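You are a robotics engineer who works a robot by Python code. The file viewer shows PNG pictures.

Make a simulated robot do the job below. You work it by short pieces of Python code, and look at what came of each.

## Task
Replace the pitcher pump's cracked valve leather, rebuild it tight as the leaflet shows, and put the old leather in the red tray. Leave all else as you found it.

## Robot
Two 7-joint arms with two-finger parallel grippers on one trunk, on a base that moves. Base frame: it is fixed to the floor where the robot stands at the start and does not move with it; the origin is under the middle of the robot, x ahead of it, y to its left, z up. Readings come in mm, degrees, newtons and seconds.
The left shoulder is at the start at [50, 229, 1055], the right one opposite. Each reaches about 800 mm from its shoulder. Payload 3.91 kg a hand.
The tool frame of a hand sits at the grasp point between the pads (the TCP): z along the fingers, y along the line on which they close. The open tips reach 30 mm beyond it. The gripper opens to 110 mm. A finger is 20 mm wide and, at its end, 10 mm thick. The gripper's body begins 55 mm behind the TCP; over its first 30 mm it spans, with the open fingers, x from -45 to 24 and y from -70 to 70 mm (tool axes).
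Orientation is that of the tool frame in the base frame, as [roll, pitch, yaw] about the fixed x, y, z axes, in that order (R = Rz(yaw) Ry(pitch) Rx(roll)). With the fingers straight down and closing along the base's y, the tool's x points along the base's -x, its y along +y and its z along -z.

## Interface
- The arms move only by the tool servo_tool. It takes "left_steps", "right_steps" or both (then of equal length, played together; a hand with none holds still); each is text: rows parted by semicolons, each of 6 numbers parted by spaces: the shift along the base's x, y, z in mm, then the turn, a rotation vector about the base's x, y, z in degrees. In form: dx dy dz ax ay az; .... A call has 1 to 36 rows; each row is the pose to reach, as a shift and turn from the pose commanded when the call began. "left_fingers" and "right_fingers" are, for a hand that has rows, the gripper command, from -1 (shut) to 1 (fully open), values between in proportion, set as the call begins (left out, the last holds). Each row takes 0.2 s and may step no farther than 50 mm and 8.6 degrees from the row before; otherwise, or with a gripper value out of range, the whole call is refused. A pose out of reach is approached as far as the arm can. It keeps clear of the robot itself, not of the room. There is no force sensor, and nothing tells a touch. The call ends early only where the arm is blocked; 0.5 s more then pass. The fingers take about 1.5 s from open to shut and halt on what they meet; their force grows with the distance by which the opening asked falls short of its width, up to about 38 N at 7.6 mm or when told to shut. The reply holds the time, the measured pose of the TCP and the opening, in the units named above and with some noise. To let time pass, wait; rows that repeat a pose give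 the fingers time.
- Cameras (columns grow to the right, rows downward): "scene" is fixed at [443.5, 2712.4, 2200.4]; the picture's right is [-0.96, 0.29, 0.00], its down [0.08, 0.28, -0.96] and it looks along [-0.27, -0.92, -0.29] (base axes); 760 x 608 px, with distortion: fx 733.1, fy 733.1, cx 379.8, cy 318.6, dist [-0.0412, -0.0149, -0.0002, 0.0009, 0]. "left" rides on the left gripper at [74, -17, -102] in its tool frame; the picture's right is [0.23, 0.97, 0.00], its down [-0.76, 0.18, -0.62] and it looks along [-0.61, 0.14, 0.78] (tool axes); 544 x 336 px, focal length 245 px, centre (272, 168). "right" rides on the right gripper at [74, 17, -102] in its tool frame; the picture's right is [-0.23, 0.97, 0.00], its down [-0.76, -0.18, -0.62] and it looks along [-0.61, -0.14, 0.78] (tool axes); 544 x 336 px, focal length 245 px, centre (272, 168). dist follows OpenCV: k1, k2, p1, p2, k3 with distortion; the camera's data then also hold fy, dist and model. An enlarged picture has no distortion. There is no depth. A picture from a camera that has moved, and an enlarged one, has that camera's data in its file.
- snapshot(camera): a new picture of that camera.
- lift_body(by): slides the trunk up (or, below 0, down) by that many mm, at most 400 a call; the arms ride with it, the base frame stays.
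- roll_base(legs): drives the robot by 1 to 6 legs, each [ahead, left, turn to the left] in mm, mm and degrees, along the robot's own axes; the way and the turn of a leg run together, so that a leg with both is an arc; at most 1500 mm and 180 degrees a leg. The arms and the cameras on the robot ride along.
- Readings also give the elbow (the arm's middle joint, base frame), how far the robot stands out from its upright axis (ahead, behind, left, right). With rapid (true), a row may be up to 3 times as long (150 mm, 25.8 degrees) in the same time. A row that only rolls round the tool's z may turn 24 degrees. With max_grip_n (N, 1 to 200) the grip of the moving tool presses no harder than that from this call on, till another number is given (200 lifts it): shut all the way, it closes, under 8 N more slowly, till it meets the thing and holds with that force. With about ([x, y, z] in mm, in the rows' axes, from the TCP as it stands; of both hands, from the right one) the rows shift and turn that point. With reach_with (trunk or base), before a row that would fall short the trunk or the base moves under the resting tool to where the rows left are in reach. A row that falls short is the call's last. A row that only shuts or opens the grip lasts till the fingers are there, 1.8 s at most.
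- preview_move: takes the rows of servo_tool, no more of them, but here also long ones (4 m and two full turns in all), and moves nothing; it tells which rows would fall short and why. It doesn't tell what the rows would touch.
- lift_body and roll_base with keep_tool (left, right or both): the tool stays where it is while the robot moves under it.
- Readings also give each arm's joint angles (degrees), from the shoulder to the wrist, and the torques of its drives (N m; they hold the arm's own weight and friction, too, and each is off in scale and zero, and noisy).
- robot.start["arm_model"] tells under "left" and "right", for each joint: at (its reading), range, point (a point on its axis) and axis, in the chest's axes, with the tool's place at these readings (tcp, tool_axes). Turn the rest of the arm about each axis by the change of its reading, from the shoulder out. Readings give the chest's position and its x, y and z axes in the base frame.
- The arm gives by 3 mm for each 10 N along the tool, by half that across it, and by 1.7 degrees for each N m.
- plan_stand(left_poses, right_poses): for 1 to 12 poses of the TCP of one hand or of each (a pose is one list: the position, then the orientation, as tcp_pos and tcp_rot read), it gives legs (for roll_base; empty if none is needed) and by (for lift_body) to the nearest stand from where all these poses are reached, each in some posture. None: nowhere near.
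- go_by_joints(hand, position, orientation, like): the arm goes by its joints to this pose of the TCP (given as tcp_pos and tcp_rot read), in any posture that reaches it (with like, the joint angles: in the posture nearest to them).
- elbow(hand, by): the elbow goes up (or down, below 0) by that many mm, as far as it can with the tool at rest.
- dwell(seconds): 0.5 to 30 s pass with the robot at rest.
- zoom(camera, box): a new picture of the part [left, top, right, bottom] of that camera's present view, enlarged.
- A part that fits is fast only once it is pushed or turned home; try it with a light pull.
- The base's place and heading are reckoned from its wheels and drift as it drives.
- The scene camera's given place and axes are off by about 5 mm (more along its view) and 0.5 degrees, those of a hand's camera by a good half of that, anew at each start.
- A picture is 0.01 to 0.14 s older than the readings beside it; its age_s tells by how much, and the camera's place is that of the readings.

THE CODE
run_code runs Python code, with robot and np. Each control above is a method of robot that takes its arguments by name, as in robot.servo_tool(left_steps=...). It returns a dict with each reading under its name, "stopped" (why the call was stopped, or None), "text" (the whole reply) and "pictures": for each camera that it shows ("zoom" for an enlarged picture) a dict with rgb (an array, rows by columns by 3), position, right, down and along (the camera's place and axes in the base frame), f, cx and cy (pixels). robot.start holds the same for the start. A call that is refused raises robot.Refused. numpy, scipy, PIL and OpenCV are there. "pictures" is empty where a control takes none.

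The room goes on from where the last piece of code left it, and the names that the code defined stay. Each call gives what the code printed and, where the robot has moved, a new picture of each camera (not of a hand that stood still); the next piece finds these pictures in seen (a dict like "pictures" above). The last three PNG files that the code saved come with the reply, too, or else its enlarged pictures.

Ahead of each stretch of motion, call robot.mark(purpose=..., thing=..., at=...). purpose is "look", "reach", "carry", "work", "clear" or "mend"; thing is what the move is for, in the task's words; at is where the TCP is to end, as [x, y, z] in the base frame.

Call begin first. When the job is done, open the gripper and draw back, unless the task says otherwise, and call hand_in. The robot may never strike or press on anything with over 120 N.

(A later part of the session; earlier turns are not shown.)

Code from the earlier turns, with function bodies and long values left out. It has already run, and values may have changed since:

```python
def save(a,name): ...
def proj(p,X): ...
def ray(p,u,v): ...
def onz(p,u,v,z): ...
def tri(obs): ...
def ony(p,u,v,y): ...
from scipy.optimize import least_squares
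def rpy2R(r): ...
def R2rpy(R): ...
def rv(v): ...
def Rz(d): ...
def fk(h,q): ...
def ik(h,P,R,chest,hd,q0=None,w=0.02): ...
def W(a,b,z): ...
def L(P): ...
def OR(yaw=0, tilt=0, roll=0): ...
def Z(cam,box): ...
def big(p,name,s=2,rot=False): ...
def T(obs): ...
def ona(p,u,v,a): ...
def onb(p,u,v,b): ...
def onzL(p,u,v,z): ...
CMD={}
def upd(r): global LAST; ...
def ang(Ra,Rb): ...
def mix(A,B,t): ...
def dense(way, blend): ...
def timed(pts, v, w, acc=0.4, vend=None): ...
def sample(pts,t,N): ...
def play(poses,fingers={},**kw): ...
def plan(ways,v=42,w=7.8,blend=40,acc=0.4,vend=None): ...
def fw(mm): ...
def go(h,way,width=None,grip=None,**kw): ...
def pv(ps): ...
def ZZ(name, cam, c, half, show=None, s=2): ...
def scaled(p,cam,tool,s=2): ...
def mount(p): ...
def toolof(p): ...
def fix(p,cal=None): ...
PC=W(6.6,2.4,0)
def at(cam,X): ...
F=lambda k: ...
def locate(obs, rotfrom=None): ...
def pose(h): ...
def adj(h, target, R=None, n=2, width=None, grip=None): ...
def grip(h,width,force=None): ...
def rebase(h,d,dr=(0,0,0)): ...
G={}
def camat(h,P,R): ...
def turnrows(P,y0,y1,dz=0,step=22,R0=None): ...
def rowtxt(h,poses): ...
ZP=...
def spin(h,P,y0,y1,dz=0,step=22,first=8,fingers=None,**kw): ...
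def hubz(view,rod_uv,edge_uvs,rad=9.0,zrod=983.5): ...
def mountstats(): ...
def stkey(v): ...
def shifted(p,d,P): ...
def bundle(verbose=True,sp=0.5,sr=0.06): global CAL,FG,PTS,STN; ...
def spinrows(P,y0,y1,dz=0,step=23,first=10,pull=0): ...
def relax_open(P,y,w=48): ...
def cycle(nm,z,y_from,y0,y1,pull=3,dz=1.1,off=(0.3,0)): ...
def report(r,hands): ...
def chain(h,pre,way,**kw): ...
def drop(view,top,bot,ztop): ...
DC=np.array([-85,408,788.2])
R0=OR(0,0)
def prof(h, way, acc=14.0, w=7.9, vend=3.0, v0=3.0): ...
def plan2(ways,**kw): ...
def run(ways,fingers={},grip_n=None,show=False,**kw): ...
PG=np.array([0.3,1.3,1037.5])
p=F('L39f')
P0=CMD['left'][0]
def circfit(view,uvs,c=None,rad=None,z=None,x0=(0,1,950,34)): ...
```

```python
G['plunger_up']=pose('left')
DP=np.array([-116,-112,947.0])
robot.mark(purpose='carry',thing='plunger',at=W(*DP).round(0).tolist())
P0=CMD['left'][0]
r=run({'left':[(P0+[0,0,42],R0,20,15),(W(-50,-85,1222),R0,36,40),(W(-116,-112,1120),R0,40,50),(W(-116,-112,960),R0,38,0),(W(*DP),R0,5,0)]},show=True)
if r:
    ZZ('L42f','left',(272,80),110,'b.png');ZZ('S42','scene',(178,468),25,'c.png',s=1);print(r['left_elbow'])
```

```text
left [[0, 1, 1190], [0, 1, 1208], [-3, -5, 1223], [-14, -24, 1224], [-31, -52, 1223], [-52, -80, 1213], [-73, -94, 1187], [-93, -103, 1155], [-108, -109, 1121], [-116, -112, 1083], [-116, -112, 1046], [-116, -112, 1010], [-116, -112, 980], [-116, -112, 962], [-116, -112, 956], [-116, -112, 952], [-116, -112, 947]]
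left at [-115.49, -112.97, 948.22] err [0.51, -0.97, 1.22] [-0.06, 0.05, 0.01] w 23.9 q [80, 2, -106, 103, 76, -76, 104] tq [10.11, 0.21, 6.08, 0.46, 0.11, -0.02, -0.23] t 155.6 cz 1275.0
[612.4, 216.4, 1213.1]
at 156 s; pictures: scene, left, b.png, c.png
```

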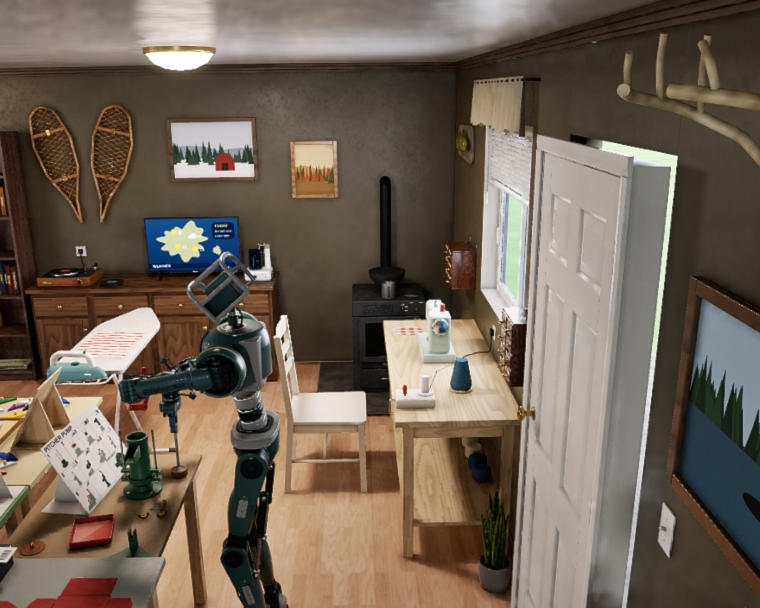

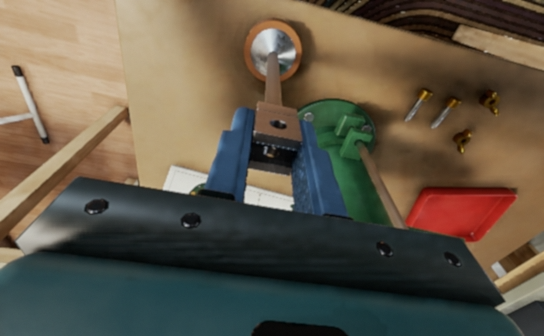

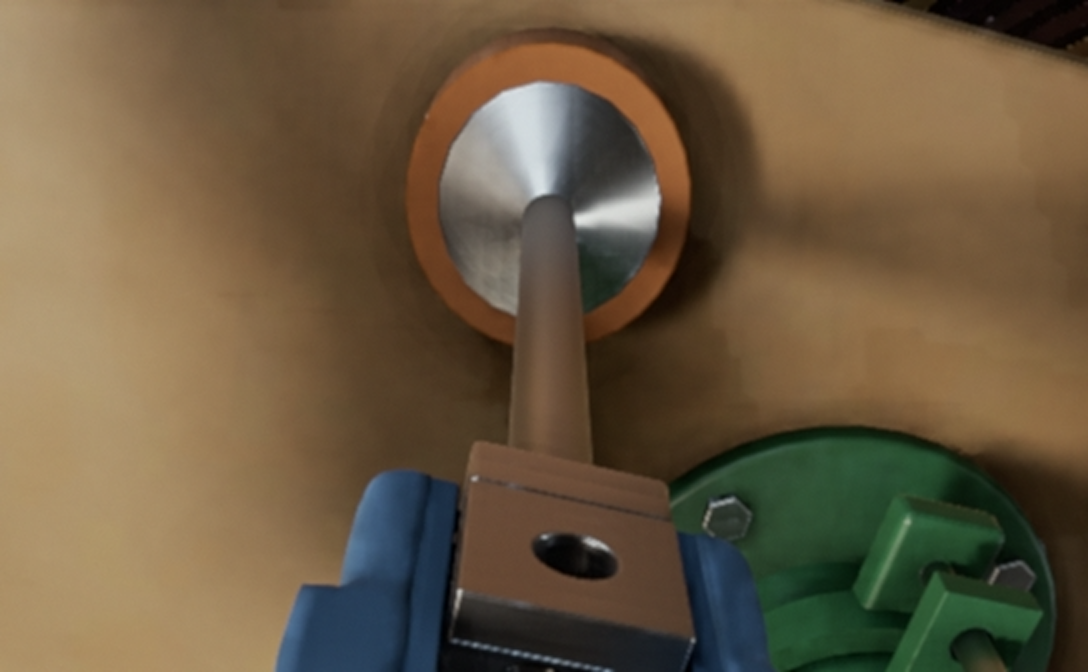

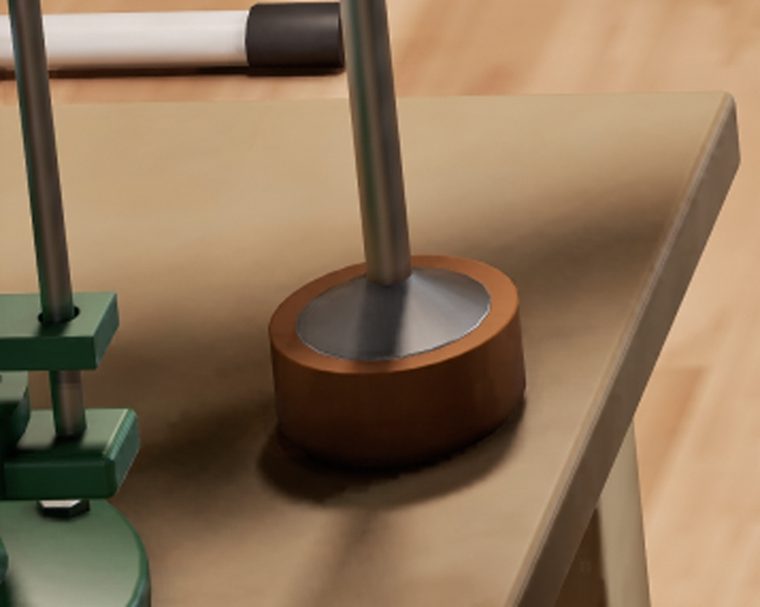

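```python
robot.mark(purpose='clear',thing='plunger',at=W(*DP).round(0).tolist())
G['plunger_down']=pose('left')
r=grip('left',38)
G['plunger_down2']=pose('left');G['plunger_down_cmd']=CMD['left']
ZZ('L43f','left',(272,100),110,'c.png')
p=F('L41f');print('spout',[onzL(p,u,v,z) for u,v,z in [(714,125,935),(680,275,935),(952,175,926),(899,315,926)]])
BG=np.array([0,1.2,966.5])
robot.mark(purpose='reach',thing='pump barrel',at=W(*BG).round(0).tolist())
r=run({'left':[(W(-116,-112,1040),R0,36,45),(W(0,1.2,1045),R0,36,35),(W(*BG),R0,18,0)]},fingers={'left':100},show=True)
ZP('R44a','right',(0,0,950),100,'a.png');ZP('L44f','left',(0,0,950),170,'b.png')
```

```text
left at [-116.54, -111.72, 946.3] err [-0.54, 0.28, -0.7] [-0.0, 0.0, 0.0] w 37.6 q [80, 2, -107, 103, 76, -76, 104] tq [10.77, 1.09, 6.48, 0.84, 0.02, 0.06, -0.2] t 156.1 cz 1274.8
spout [array([-18.9,  41.5, 935. ]), array([ 18.9,  44.2, 935. ]), array([-20.8, 109.6, 926. ]), array([ 17.2, 110.9, 926. ])]
left [[-116, -112, 953], [-116, -112, 972], [-116, -112, 1004], [-107, -103, 1030], [-88, -84, 1041], [-63, -60, 1042], [-38, -36, 1043], [-15, -13, 1043], [-2, -1, 1028], [0, 1, 1007], [0, 1, 990], [0, 1, 973], [0, 1, 966]]
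left at [0.16, 0.92, 966.74] err [0.16, -0.28, 0.24] [-0.09, 0.11, 0.01] w 100.3 q [83, 22, -103, 98, 81, -75, 78] tq [12.21, 1.8, 6.55, 0.15, -0.02, 0.06, -0.29] t 159.1 cz 1277.9
at 159 s; pictures: scene, left, c.png, a.png, b.png
```

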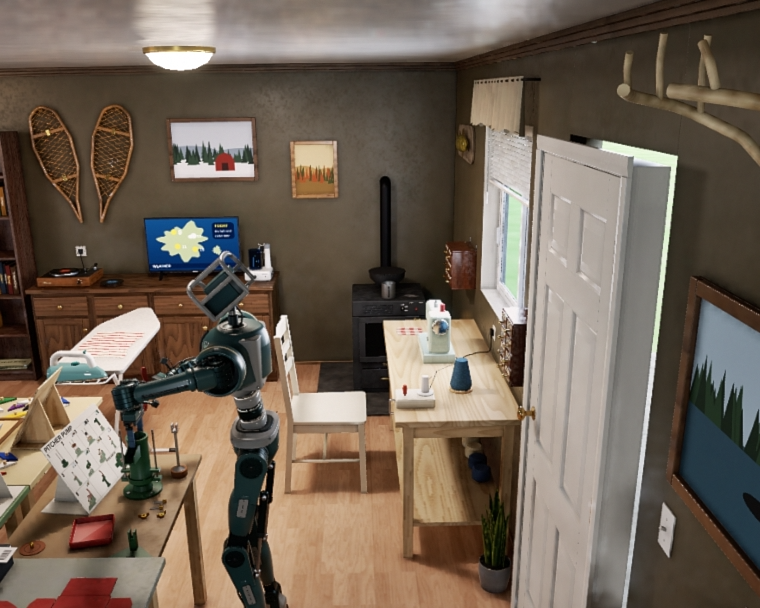

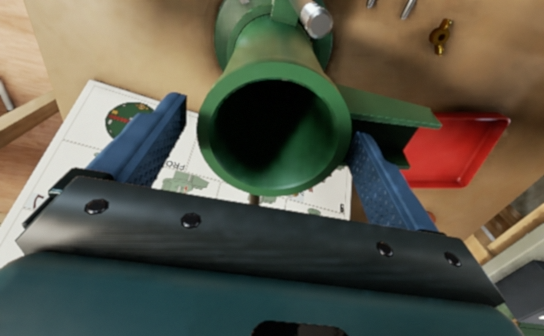

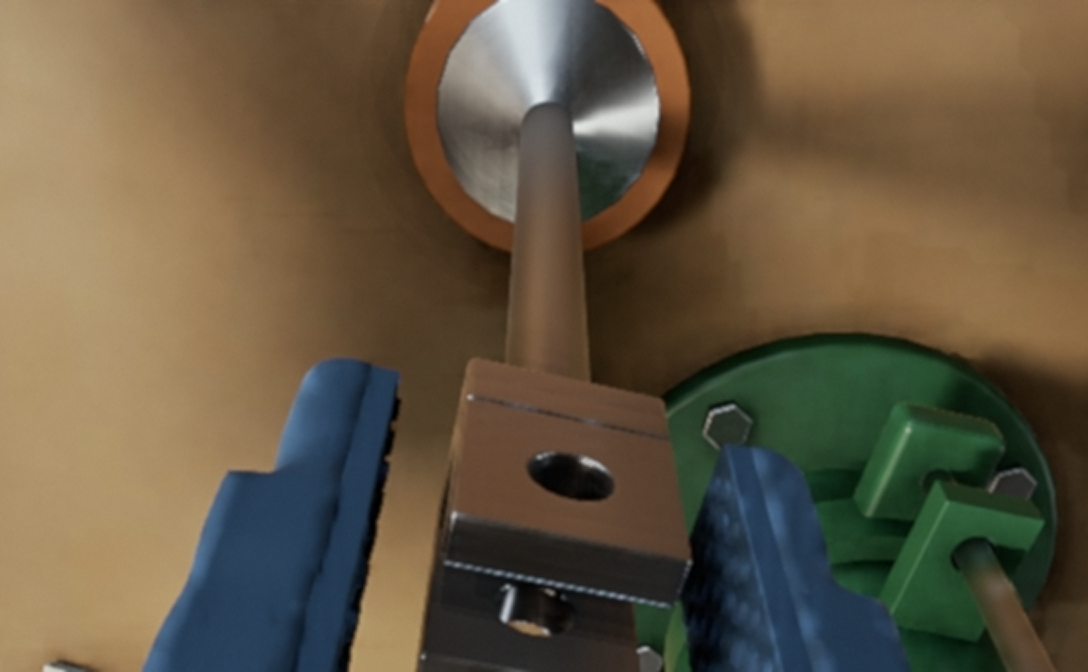

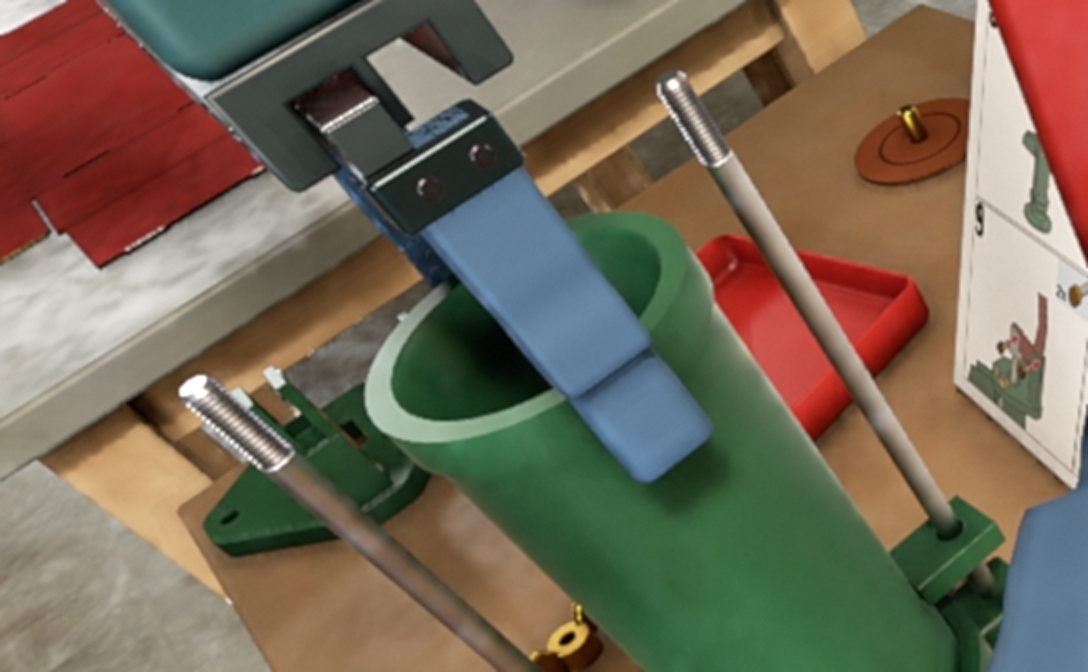

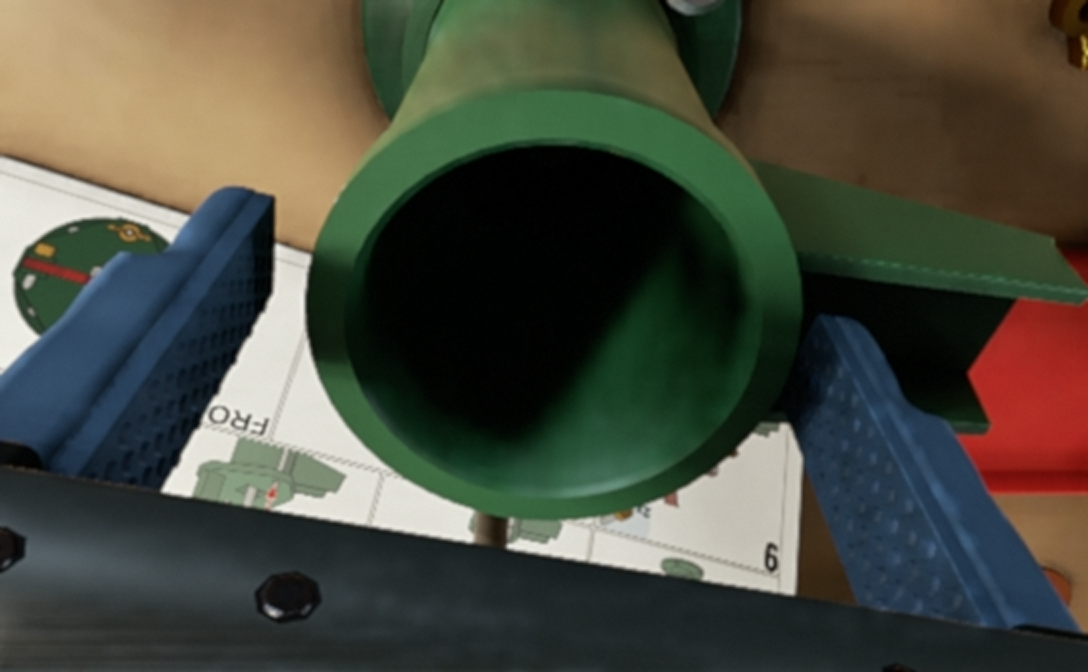

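```python
circfit('L44f',[(306,305),(802,308),(550,89),(560,519)],z=953.4)
r=grip('left',0)
G['barrel']=pose('left');G['barrel_cmd']=CMD['left']
ZP('L45f','left',(0,0,950),170);ZP('L45g','left',(-62,1,830),60);ZP('R45a','right',(0,0,830),80);ZZ('S45','scene',(141,468),28,s=1)
robot.mark(purpose='work',thing='pump barrel',at=W(0,1.2,1010).round(0).tolist())
P0=CMD['left'][0]
r=run({'left':[(P0+[0,0,45],R0,12,0)]},acc=4)
ZP('R46a','right',(0,0,840),80,'a.png');ZP('L46f','left',(0,0,995),170,'b.png');ZZ('S46','scene',(141,468),28,'c.png',s=1)
```

```text
L44f c [-0.81, 1.54] z 953.4 r 42.32 res [-0.06, -0.07, 0.08, 0.05]
left at [0.25, 1.34, 966.31] err [0.25, 0.14, -0.19] [-0.1, 0.05, 0.02] w 83.9 q [83, 22, -103, 98, 81, -75, 78] tq [15.03, 1.57, 7.96, 1.3, 0.38, -0.08, -0.19] t 160.9 cz 1277.8
left at [-0.36, 0.11, 1011.2] err [-0.36, -1.09, -0.3] [-0.09, 0.06, -0.02] w 83.9 q [87, 24, -100, 101, 85, -80, 79] tq [19.13, 1.83, 11.93, 0.46, 0.14, -0.17, -0.22] t 163.1 cz 1277.0
at 163 s; pictures: scene, left, a.png, b.png, c.png
```

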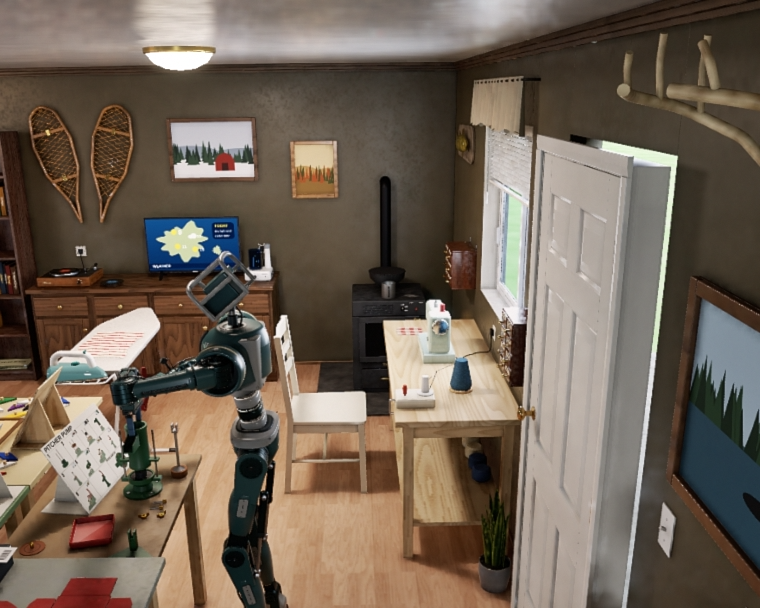

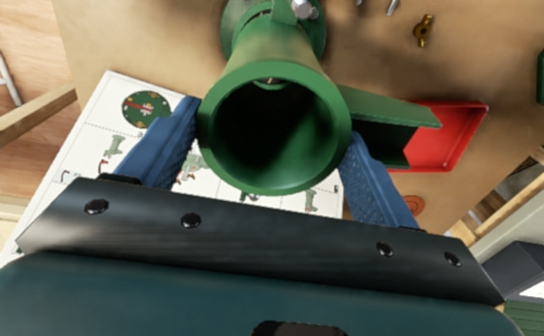

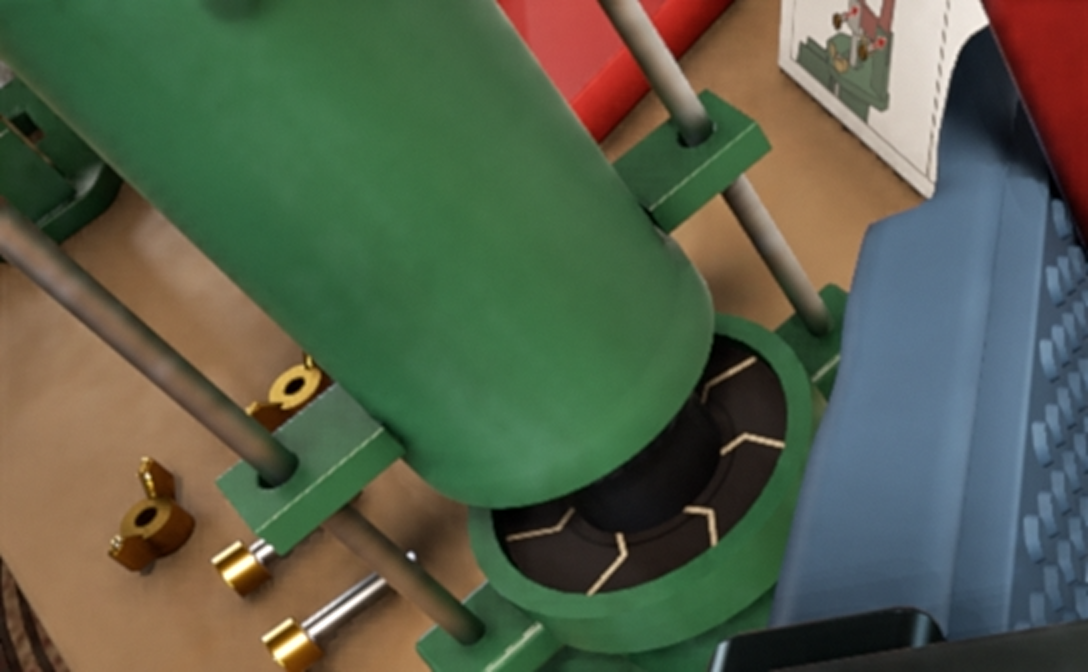

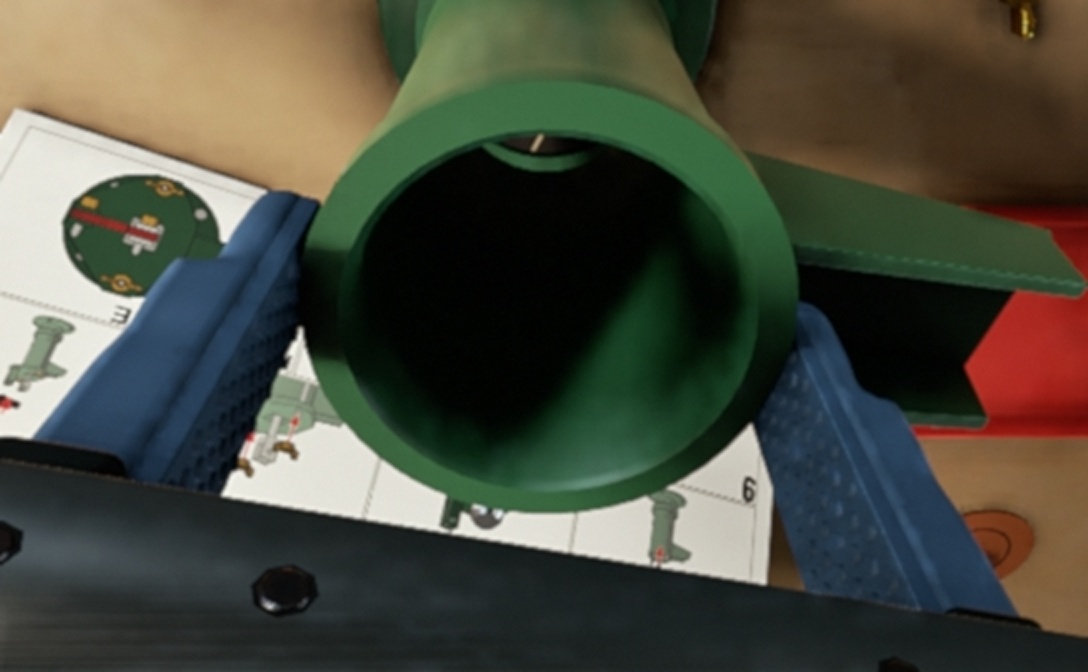

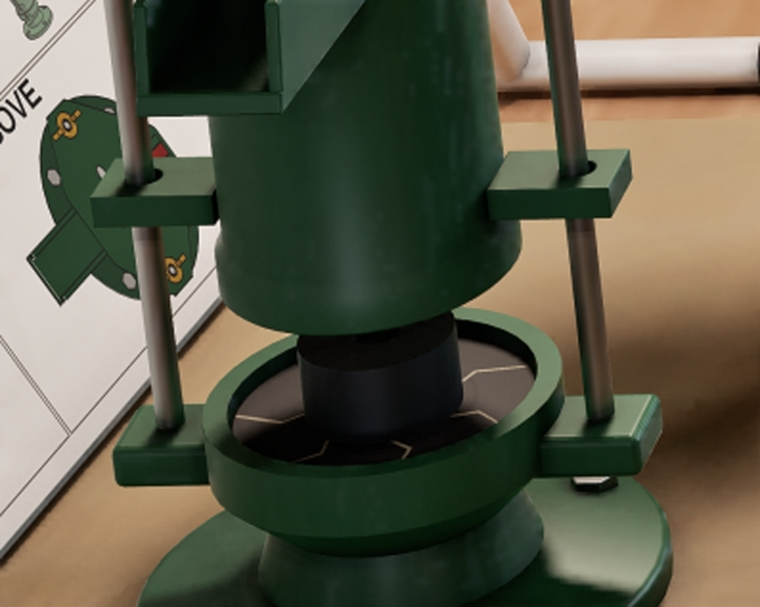

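```python
p=F('R46a')
print('lug top near corner',onb(p,255,532,-11),onb(p,384,426,-11),'bottom',onb(p,279,554,-11),onb(p,404,456,-11))
print('lug hole',onb(p,279,470,1),onb(p,698,131,1),'base lug',onb(p,470,630,1),onb(p,820,324,1))
circfit('R46a',[(500,508),(600,478),(680,412),(713,335)],c=(0,1.2),rad=41.5,x0=(0,0,830,41))
circfit('R46a',[(470,540),(520,600),(600,616),(720,570),(795,480),(812,410),(770,332)],c=(0,1.2),x0=(0,0,790,50))
circfit('R46a',[(493,530),(530,580),(600,595),(700,555),(770,480),(787,410),(750,348)],c=(0,1.2),x0=(0,0,790,43))
P,R=pose('right');print(L(P))
```

```text
lug top near corner [-75.6 -11.  857.7] [-40.7 -11.  858. ] bottom [-76.1 -11.  848.7] [-42.4 -11.  847.7]
lug hole [-63.8   1.  857.5] [ 61.3   1.  858.3] base lug [-62.9   1.  779.3] [ 61.6   1.  779.5]
R46a c [0.0, 1.2] z 827.38 r 41.5 res [1.47, 0.16, -0.25, -1.38]
R46a c [0.0, 1.2] z 786.25 r 49.91 res [1.12, -0.45, 0.11, 0.8, -0.24, -0.6, -0.75]
R46a c [0.0, 1.2] z 786.8 r 43.18 res [0.94, 0.71, 0.9, -0.14, -0.29, -0.79, -1.31]
[  15.7 -266.6 1023.3]
at 163 s; pictures: none, as the robot has not moved
```

```python
P0=CMD['left'][0]
robot.mark(purpose='work',thing='pump barrel',at=W(0,1.2,1156).round(0).tolist())
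r=run({'left':[(W(0,1.2,1156),R0,20,0)]},acc=6)
G['barrel_up']=pose('left')
ZP('R47a','right',(0,0,985),100,'a.png');ZZ('L47f','left',(272,105),170,'b.png');ZZ('S47','scene',(138,432),28,'c.png',s=1);ZZ('L47g','left',(285,15),45)
```

```text
left at [-1.05, 1.75, 1155.26] err [-1.05, 0.55, -0.74] [0.03, 0.11, 0.0] w 83.9 q [100, 24, -89, 102, 100, -93, 78] tq [19.58, 1.74, 12.4, -2.4, 0.1, -0.24, -0.2] t 165.7 cz 1275.1
at 166 s; pictures: scene, left, a.png, b.png, c.png
```

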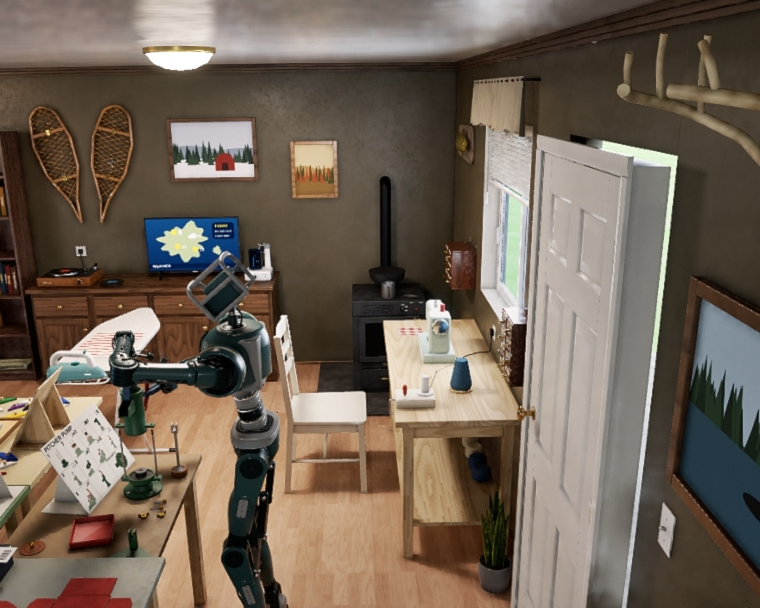

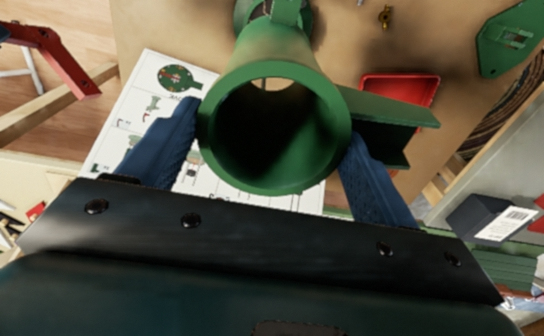

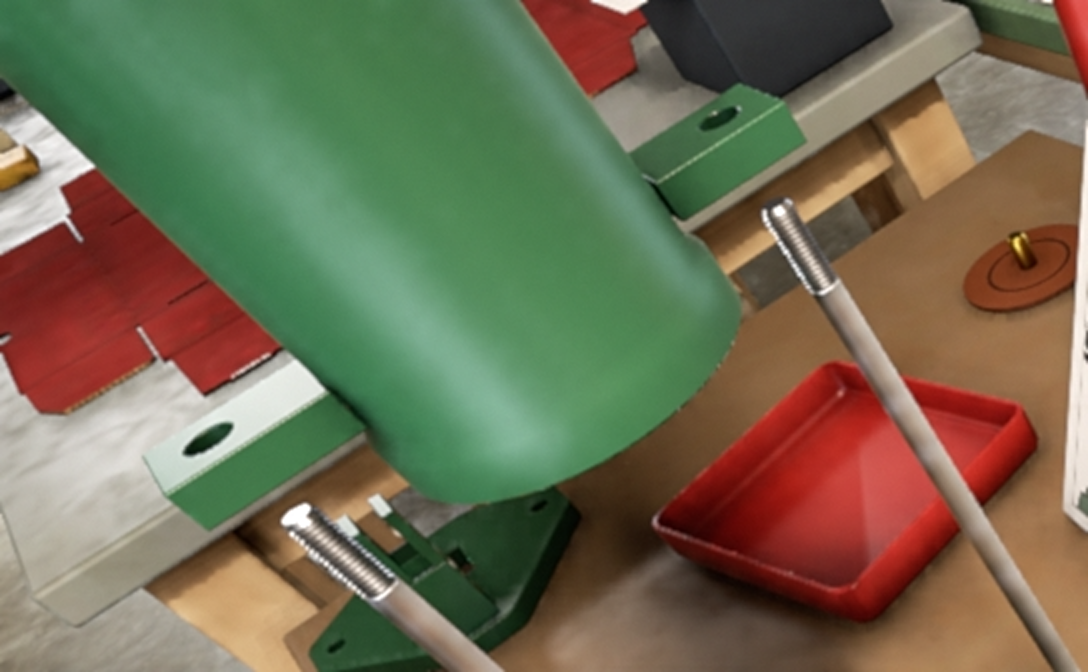

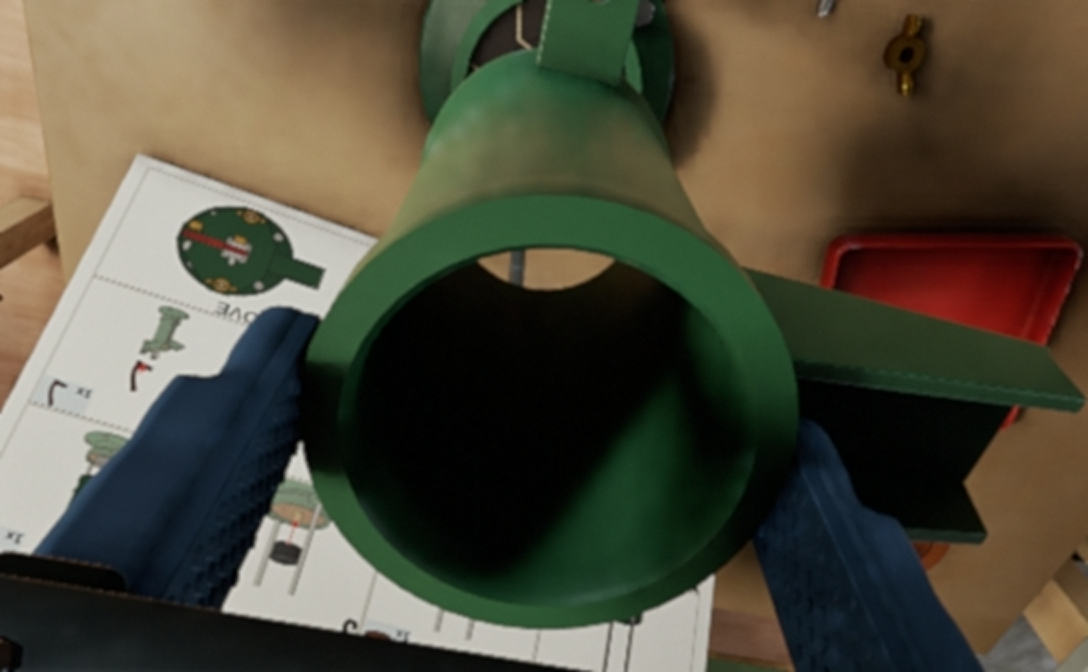

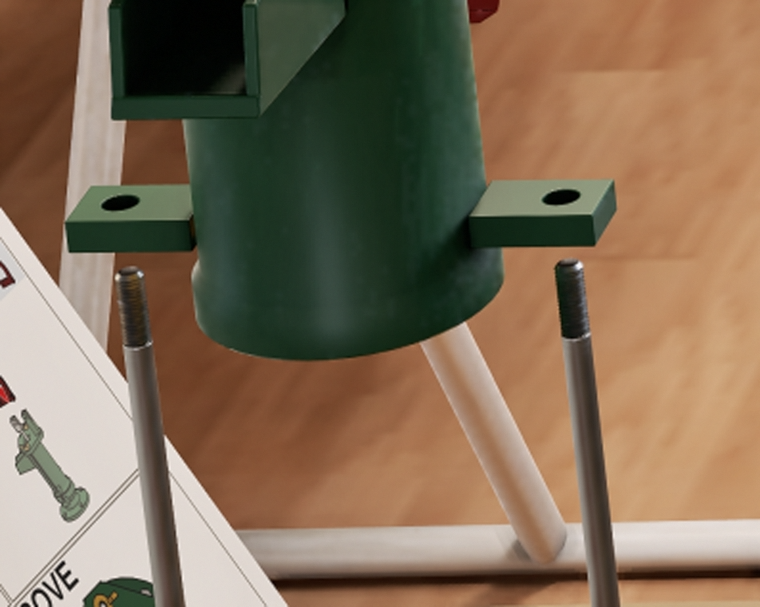

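```python
DB=np.array([-92,290,903.5])
robot.mark(purpose='carry',thing='pump barrel',at=W(*DB).round(0).tolist())
r=run({'left':[(W(0,110,1160),R0,34,45),(W(-92,290,1090),R0,36,70),(W(-92,290,918),R0,34,0),(W(*DB),R0,5,0)]},acc=9,show=True)
ZZ('L48f','left',(272,105),170,'b.png');ZZ('S48','scene',(148,520),35,'c.png',s=1)
```

```text
left [[0, 6, 1156], [0, 19, 1157], [0, 41, 1157], [0, 71, 1158], [-4, 106, 1156], [-15, 138, 1149], [-30, 168, 1137], [-45, 198, 1126], [-60, 227, 1114], [-74, 256, 1099], [-85, 277, 1075], [-91, 288, 1044], [-92, 290, 1009], [-92, 290, 976], [-92, 290, 948], [-92, 290, 929], [-92, 290, 918], [-92, 290, 913], [-92, 290, 908], [-92, 290, 904]]
left at [-92.92, 289.91, 902.46] err [-0.92, -0.09, -1.04] [-0.12, 0.16, -0.03] w 83.9 q [74, 75, -109, 118, 68, -62, 49] tq [11.99, 4.96, 9.49, 2.55, -0.02, -0.22, -0.25] t 170.4 cz 1276.5
at 170 s; pictures: scene, left, b.png, c.png
```

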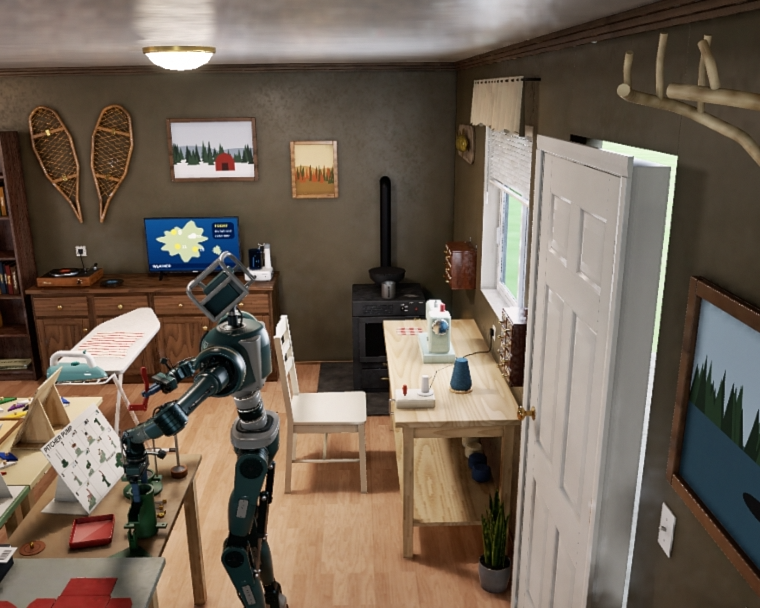

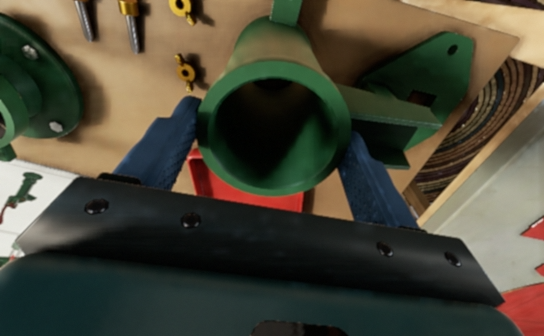

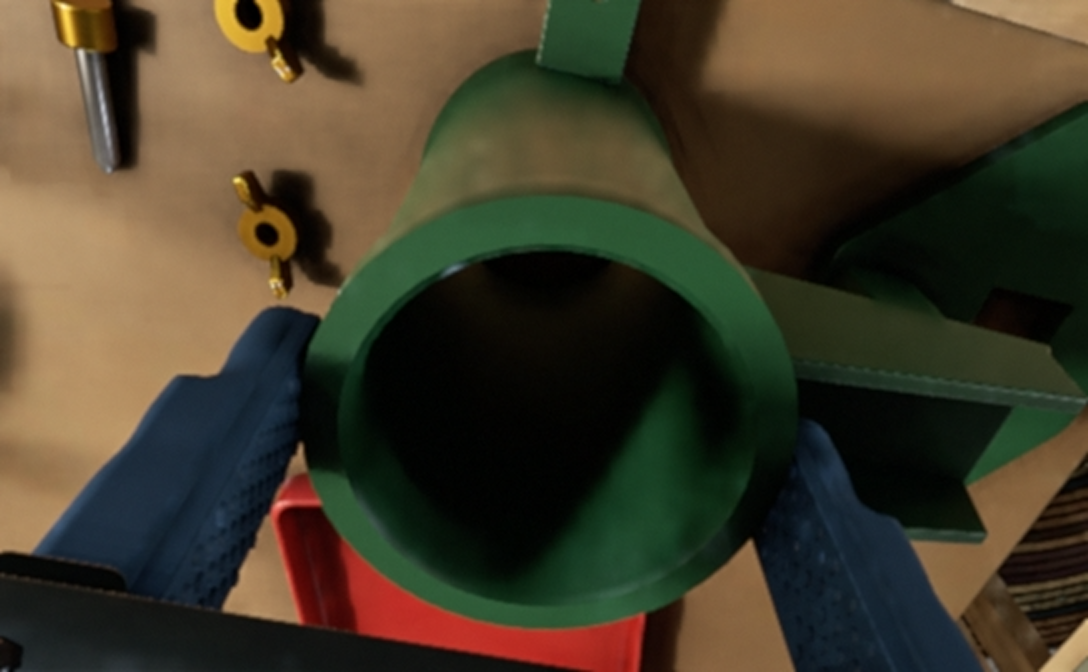

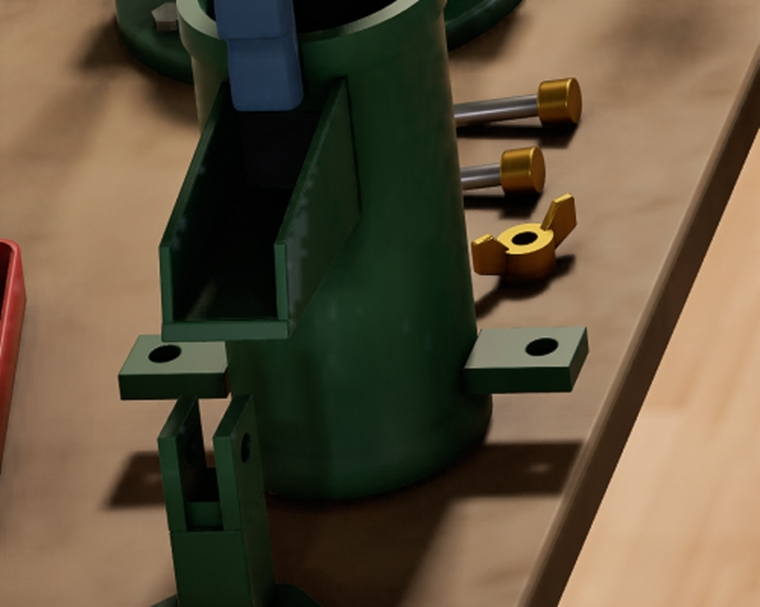

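```python
r=play({'left':[(CMD['left'][0]-[0,0,z],R0) for z in (1.2,2.2)]})
G['barrel_down']=pose('left')
robot.mark(purpose='clear',thing='pump barrel',at=W(*DB).round(0).tolist())
r=grip('left',100)
G['barrel_down2']=pose('left');G['barrel_down_cmd']=CMD['left']
ZZ('L49f','left',(272,105),170,'b.png');ZP('R49a','right',(0,0,795),45,'a.png');ZZ('S49','scene',(142,476),20,'c.png',s=1)
```

```text
left at [-91.49, 289.68, 901.97] err [0.51, -0.32, 0.67] [-0.16, 0.14, 0.04] w 83.9 q [74, 75, -109, 117, 68, -62, 49] tq [10.9, 4.84, 9.14, 2.55, -0.01, -0.21, -0.2] t 171.2 cz 1276.6
left at [-92.07, 289.86, 901.13] err [-0.07, -0.14, -0.17] [-0.05, 0.12, -0.08] w 99.6 q [73, 75, -109, 117, 68, -62, 49] tq [6.65, 4.18, 5.31, 0.99, 0.12, -0.08, -0.27] t 172.5 cz 1276.4
at 173 s; pictures: scene, left, b.png, a.png, c.png
```

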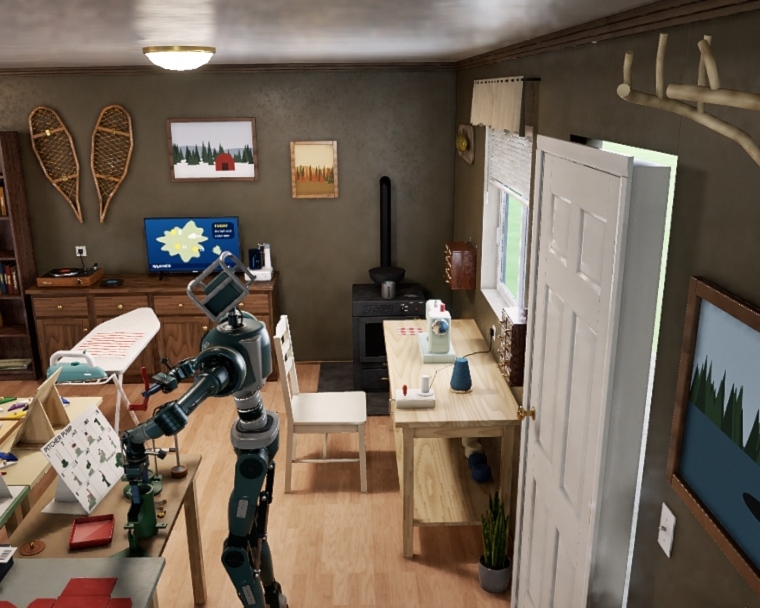

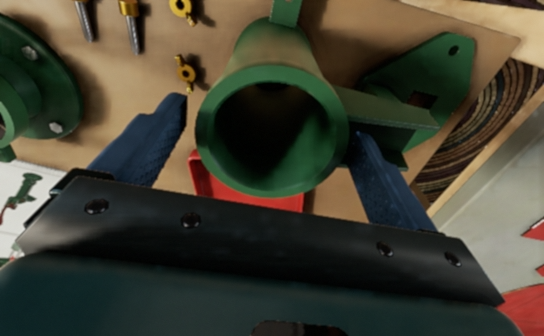

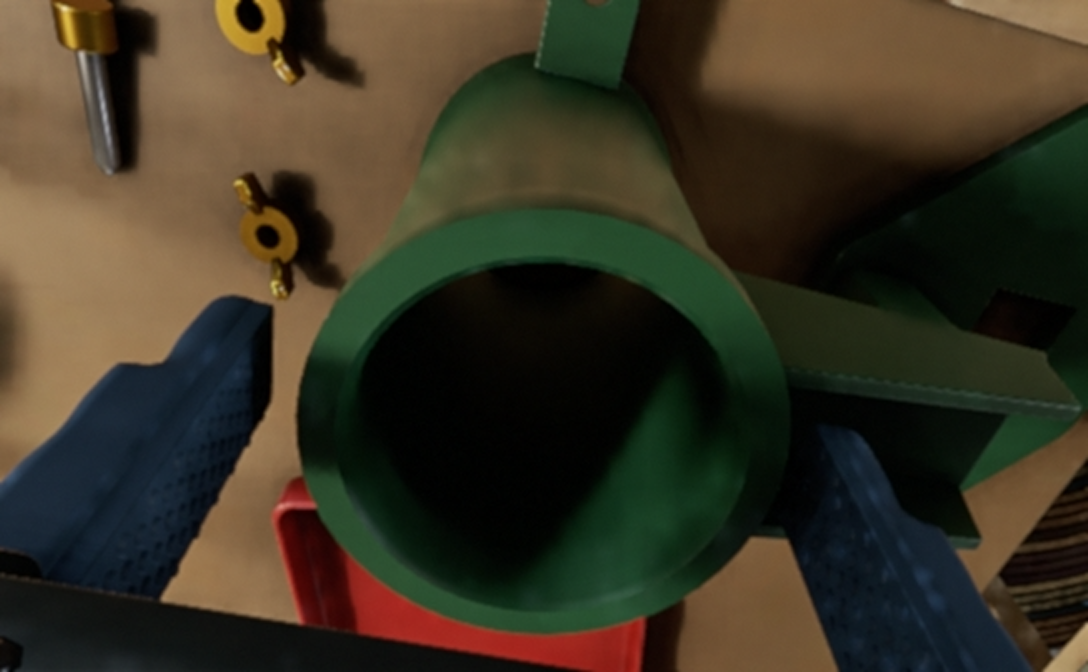

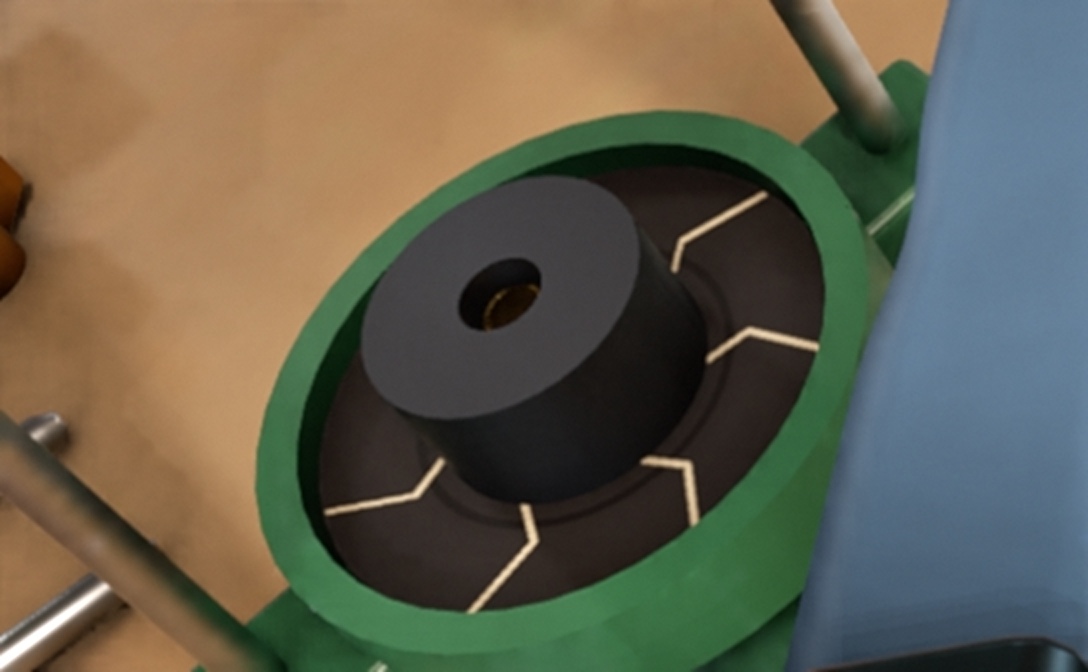

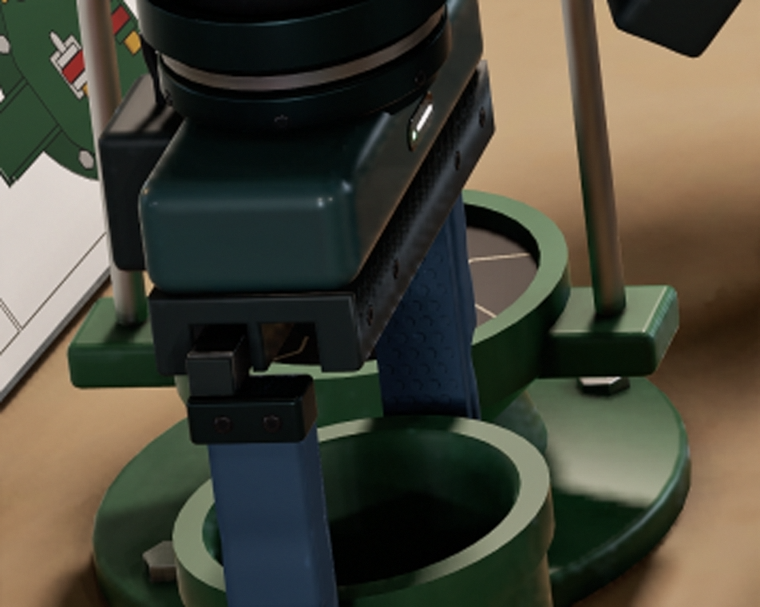

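```python
circfit('R49a',[(362,330),(450,418),(560,380),(638,250),(560,176),(440,225)],c=(0,1.2),x0=(0,0,807,20))
circfit('R49a',[(297,465),(370,590),(470,612),(700,520),(824,290),(670,143)],c=(0,1.2),x0=(0,0,787,43))
RS=OR(-90,40,180)
WG=np.array([0,14.7,814.3])
robot.mark(purpose='reach',thing='valve weight',at=W(*WG).round(0).tolist())
r=run({'left':[(W(-92,290,975),R0,30,30),(W(-10,150,975),mix((0*PC,R0),(0*PC,RS),0.65)[1],40,50),(W(0,85,890),RS,40,0)]},show=True)
if r:
    ZP('L50f','left',(0,1,800),70,'b.png');print(L(r['left_elbow']))
```

```text
R49a c [0.0, 1.2] z 805.95 r 21.82 res [1.27, 0.42, -0.03, -0.81, 0.02, -0.86]
R49a c [0.0, 1.2] z 787.51 r 43.36 res [0.6, 0.7, 0.42, -0.14, -0.92, -0.65]
left [[-92, 290, 908], [-92, 290, 927], [-91, 289, 956], [-85, 277, 972], [-75, 261, 975], [-65, 244, 975], [-55, 227, 975], [-45, 210, 975], [-35, 193, 975], [-26, 176, 973], [-18, 160, 968], [-12, 144, 959], [-7, 129, 946], [-4, 114, 928], [-2, 99, 909], [-1, 88, 895], [0, 85, 890]]
left at [0.66, 84.34, 889.4] err [0.66, -0.66, -0.6] [-0.06, 0.13, -0.08] w 99.6 q [64, 49, -99, 94, 110, -37, 114] tq [11.09, 3.81, 6.23, 1.56, 0.31, 0.27, -0.24] t 176.3 cz 1276.8
[-178.6  404.9 1175.3]
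at 176 s; pictures: scene, left, b.png
```

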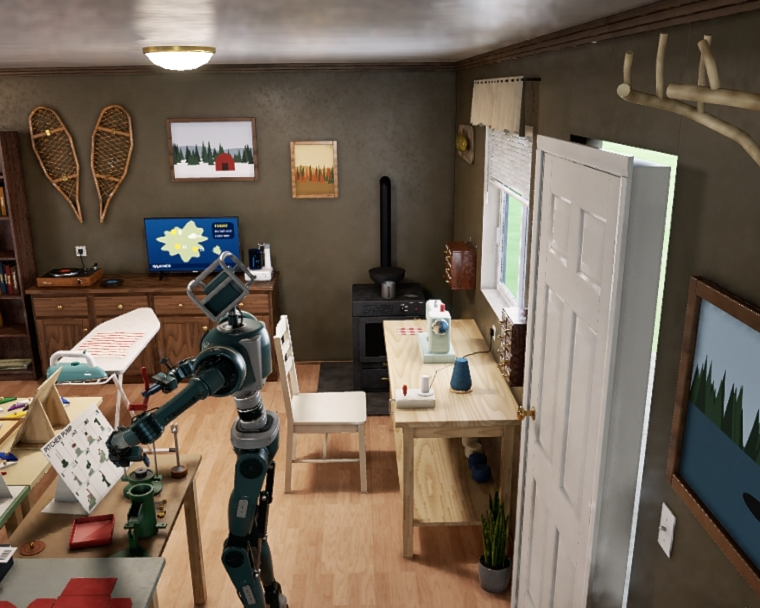

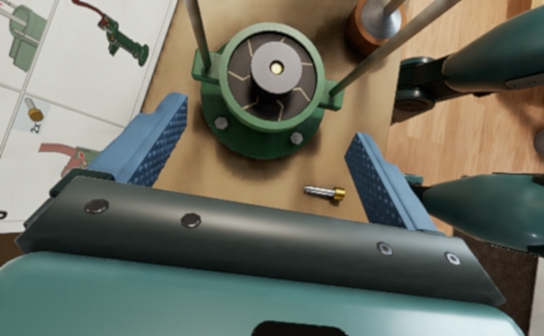

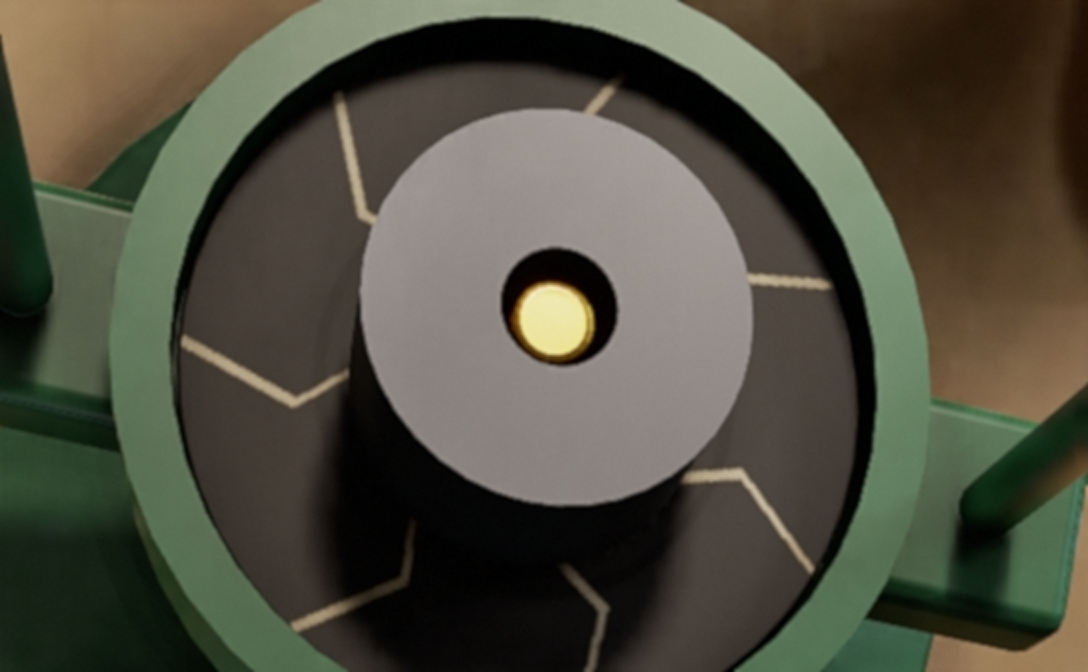

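```python
X,e=tri([(F('L50f'),559,306),(F('R49a'),500,294)]);print('weight top',L(X),e);WT=L(X)
circfit('L50f',[(361,295),(753,320),(550,108),(568,506)],z=WT[2])
circfit('L50f',[(501,303),(618,310),(558,247),(560,366)],z=WT[2])
circfit('L50f',[(172,345),(876,400),(510,17),(250,130),(790,600),(225,560)],z=787)
r=run({'left':[(W(0,32,845),RS,24,15),(W(*WG),RS,14,0)]},fingers={'left':58},acc=8,show=True)
ZP('L51f','left',(0,1,800),110,'b.png');ZP('R51a','right',(0,0,805),60,'a.png')
```

```text
weight top [ -0.8   0.5 807. ] [array([0.1, 0.1]), array([ 0.1, -0.1])]
L50f c [-0.93, 0.62] z 807.05 r 22.06 res [-0.04, -0.04, 0.04, 0.04]
L50f c [-0.89, 0.58] z 807.05 r 6.59 res [-0.02, -0.02, 0.02, 0.02]
L50f c [-0.39, 0.15] z 787 r 43.03 res [-0.48, 0.78, -0.02, -0.15, -0.93, 0.8]
left [[0, 82, 887], [0, 74, 880], [0, 61, 869], [0, 44, 856], [0, 31, 841], [0, 23, 829], [0, 17, 819], [0, 15, 814]]
left at [-0.2, 13.22, 812.98] err [-0.2, -1.48, -1.32] [-0.09, 0.05, -0.14] w 58.3 q [56, 34, -101, 81, 108, -30, 114] tq [11.2, 2.48, 5.85, 1.33, 0.3, 0.19, -0.22] t 178.3 cz 1277.4
at 178 s; pictures: scene, left, b.png, a.png
```

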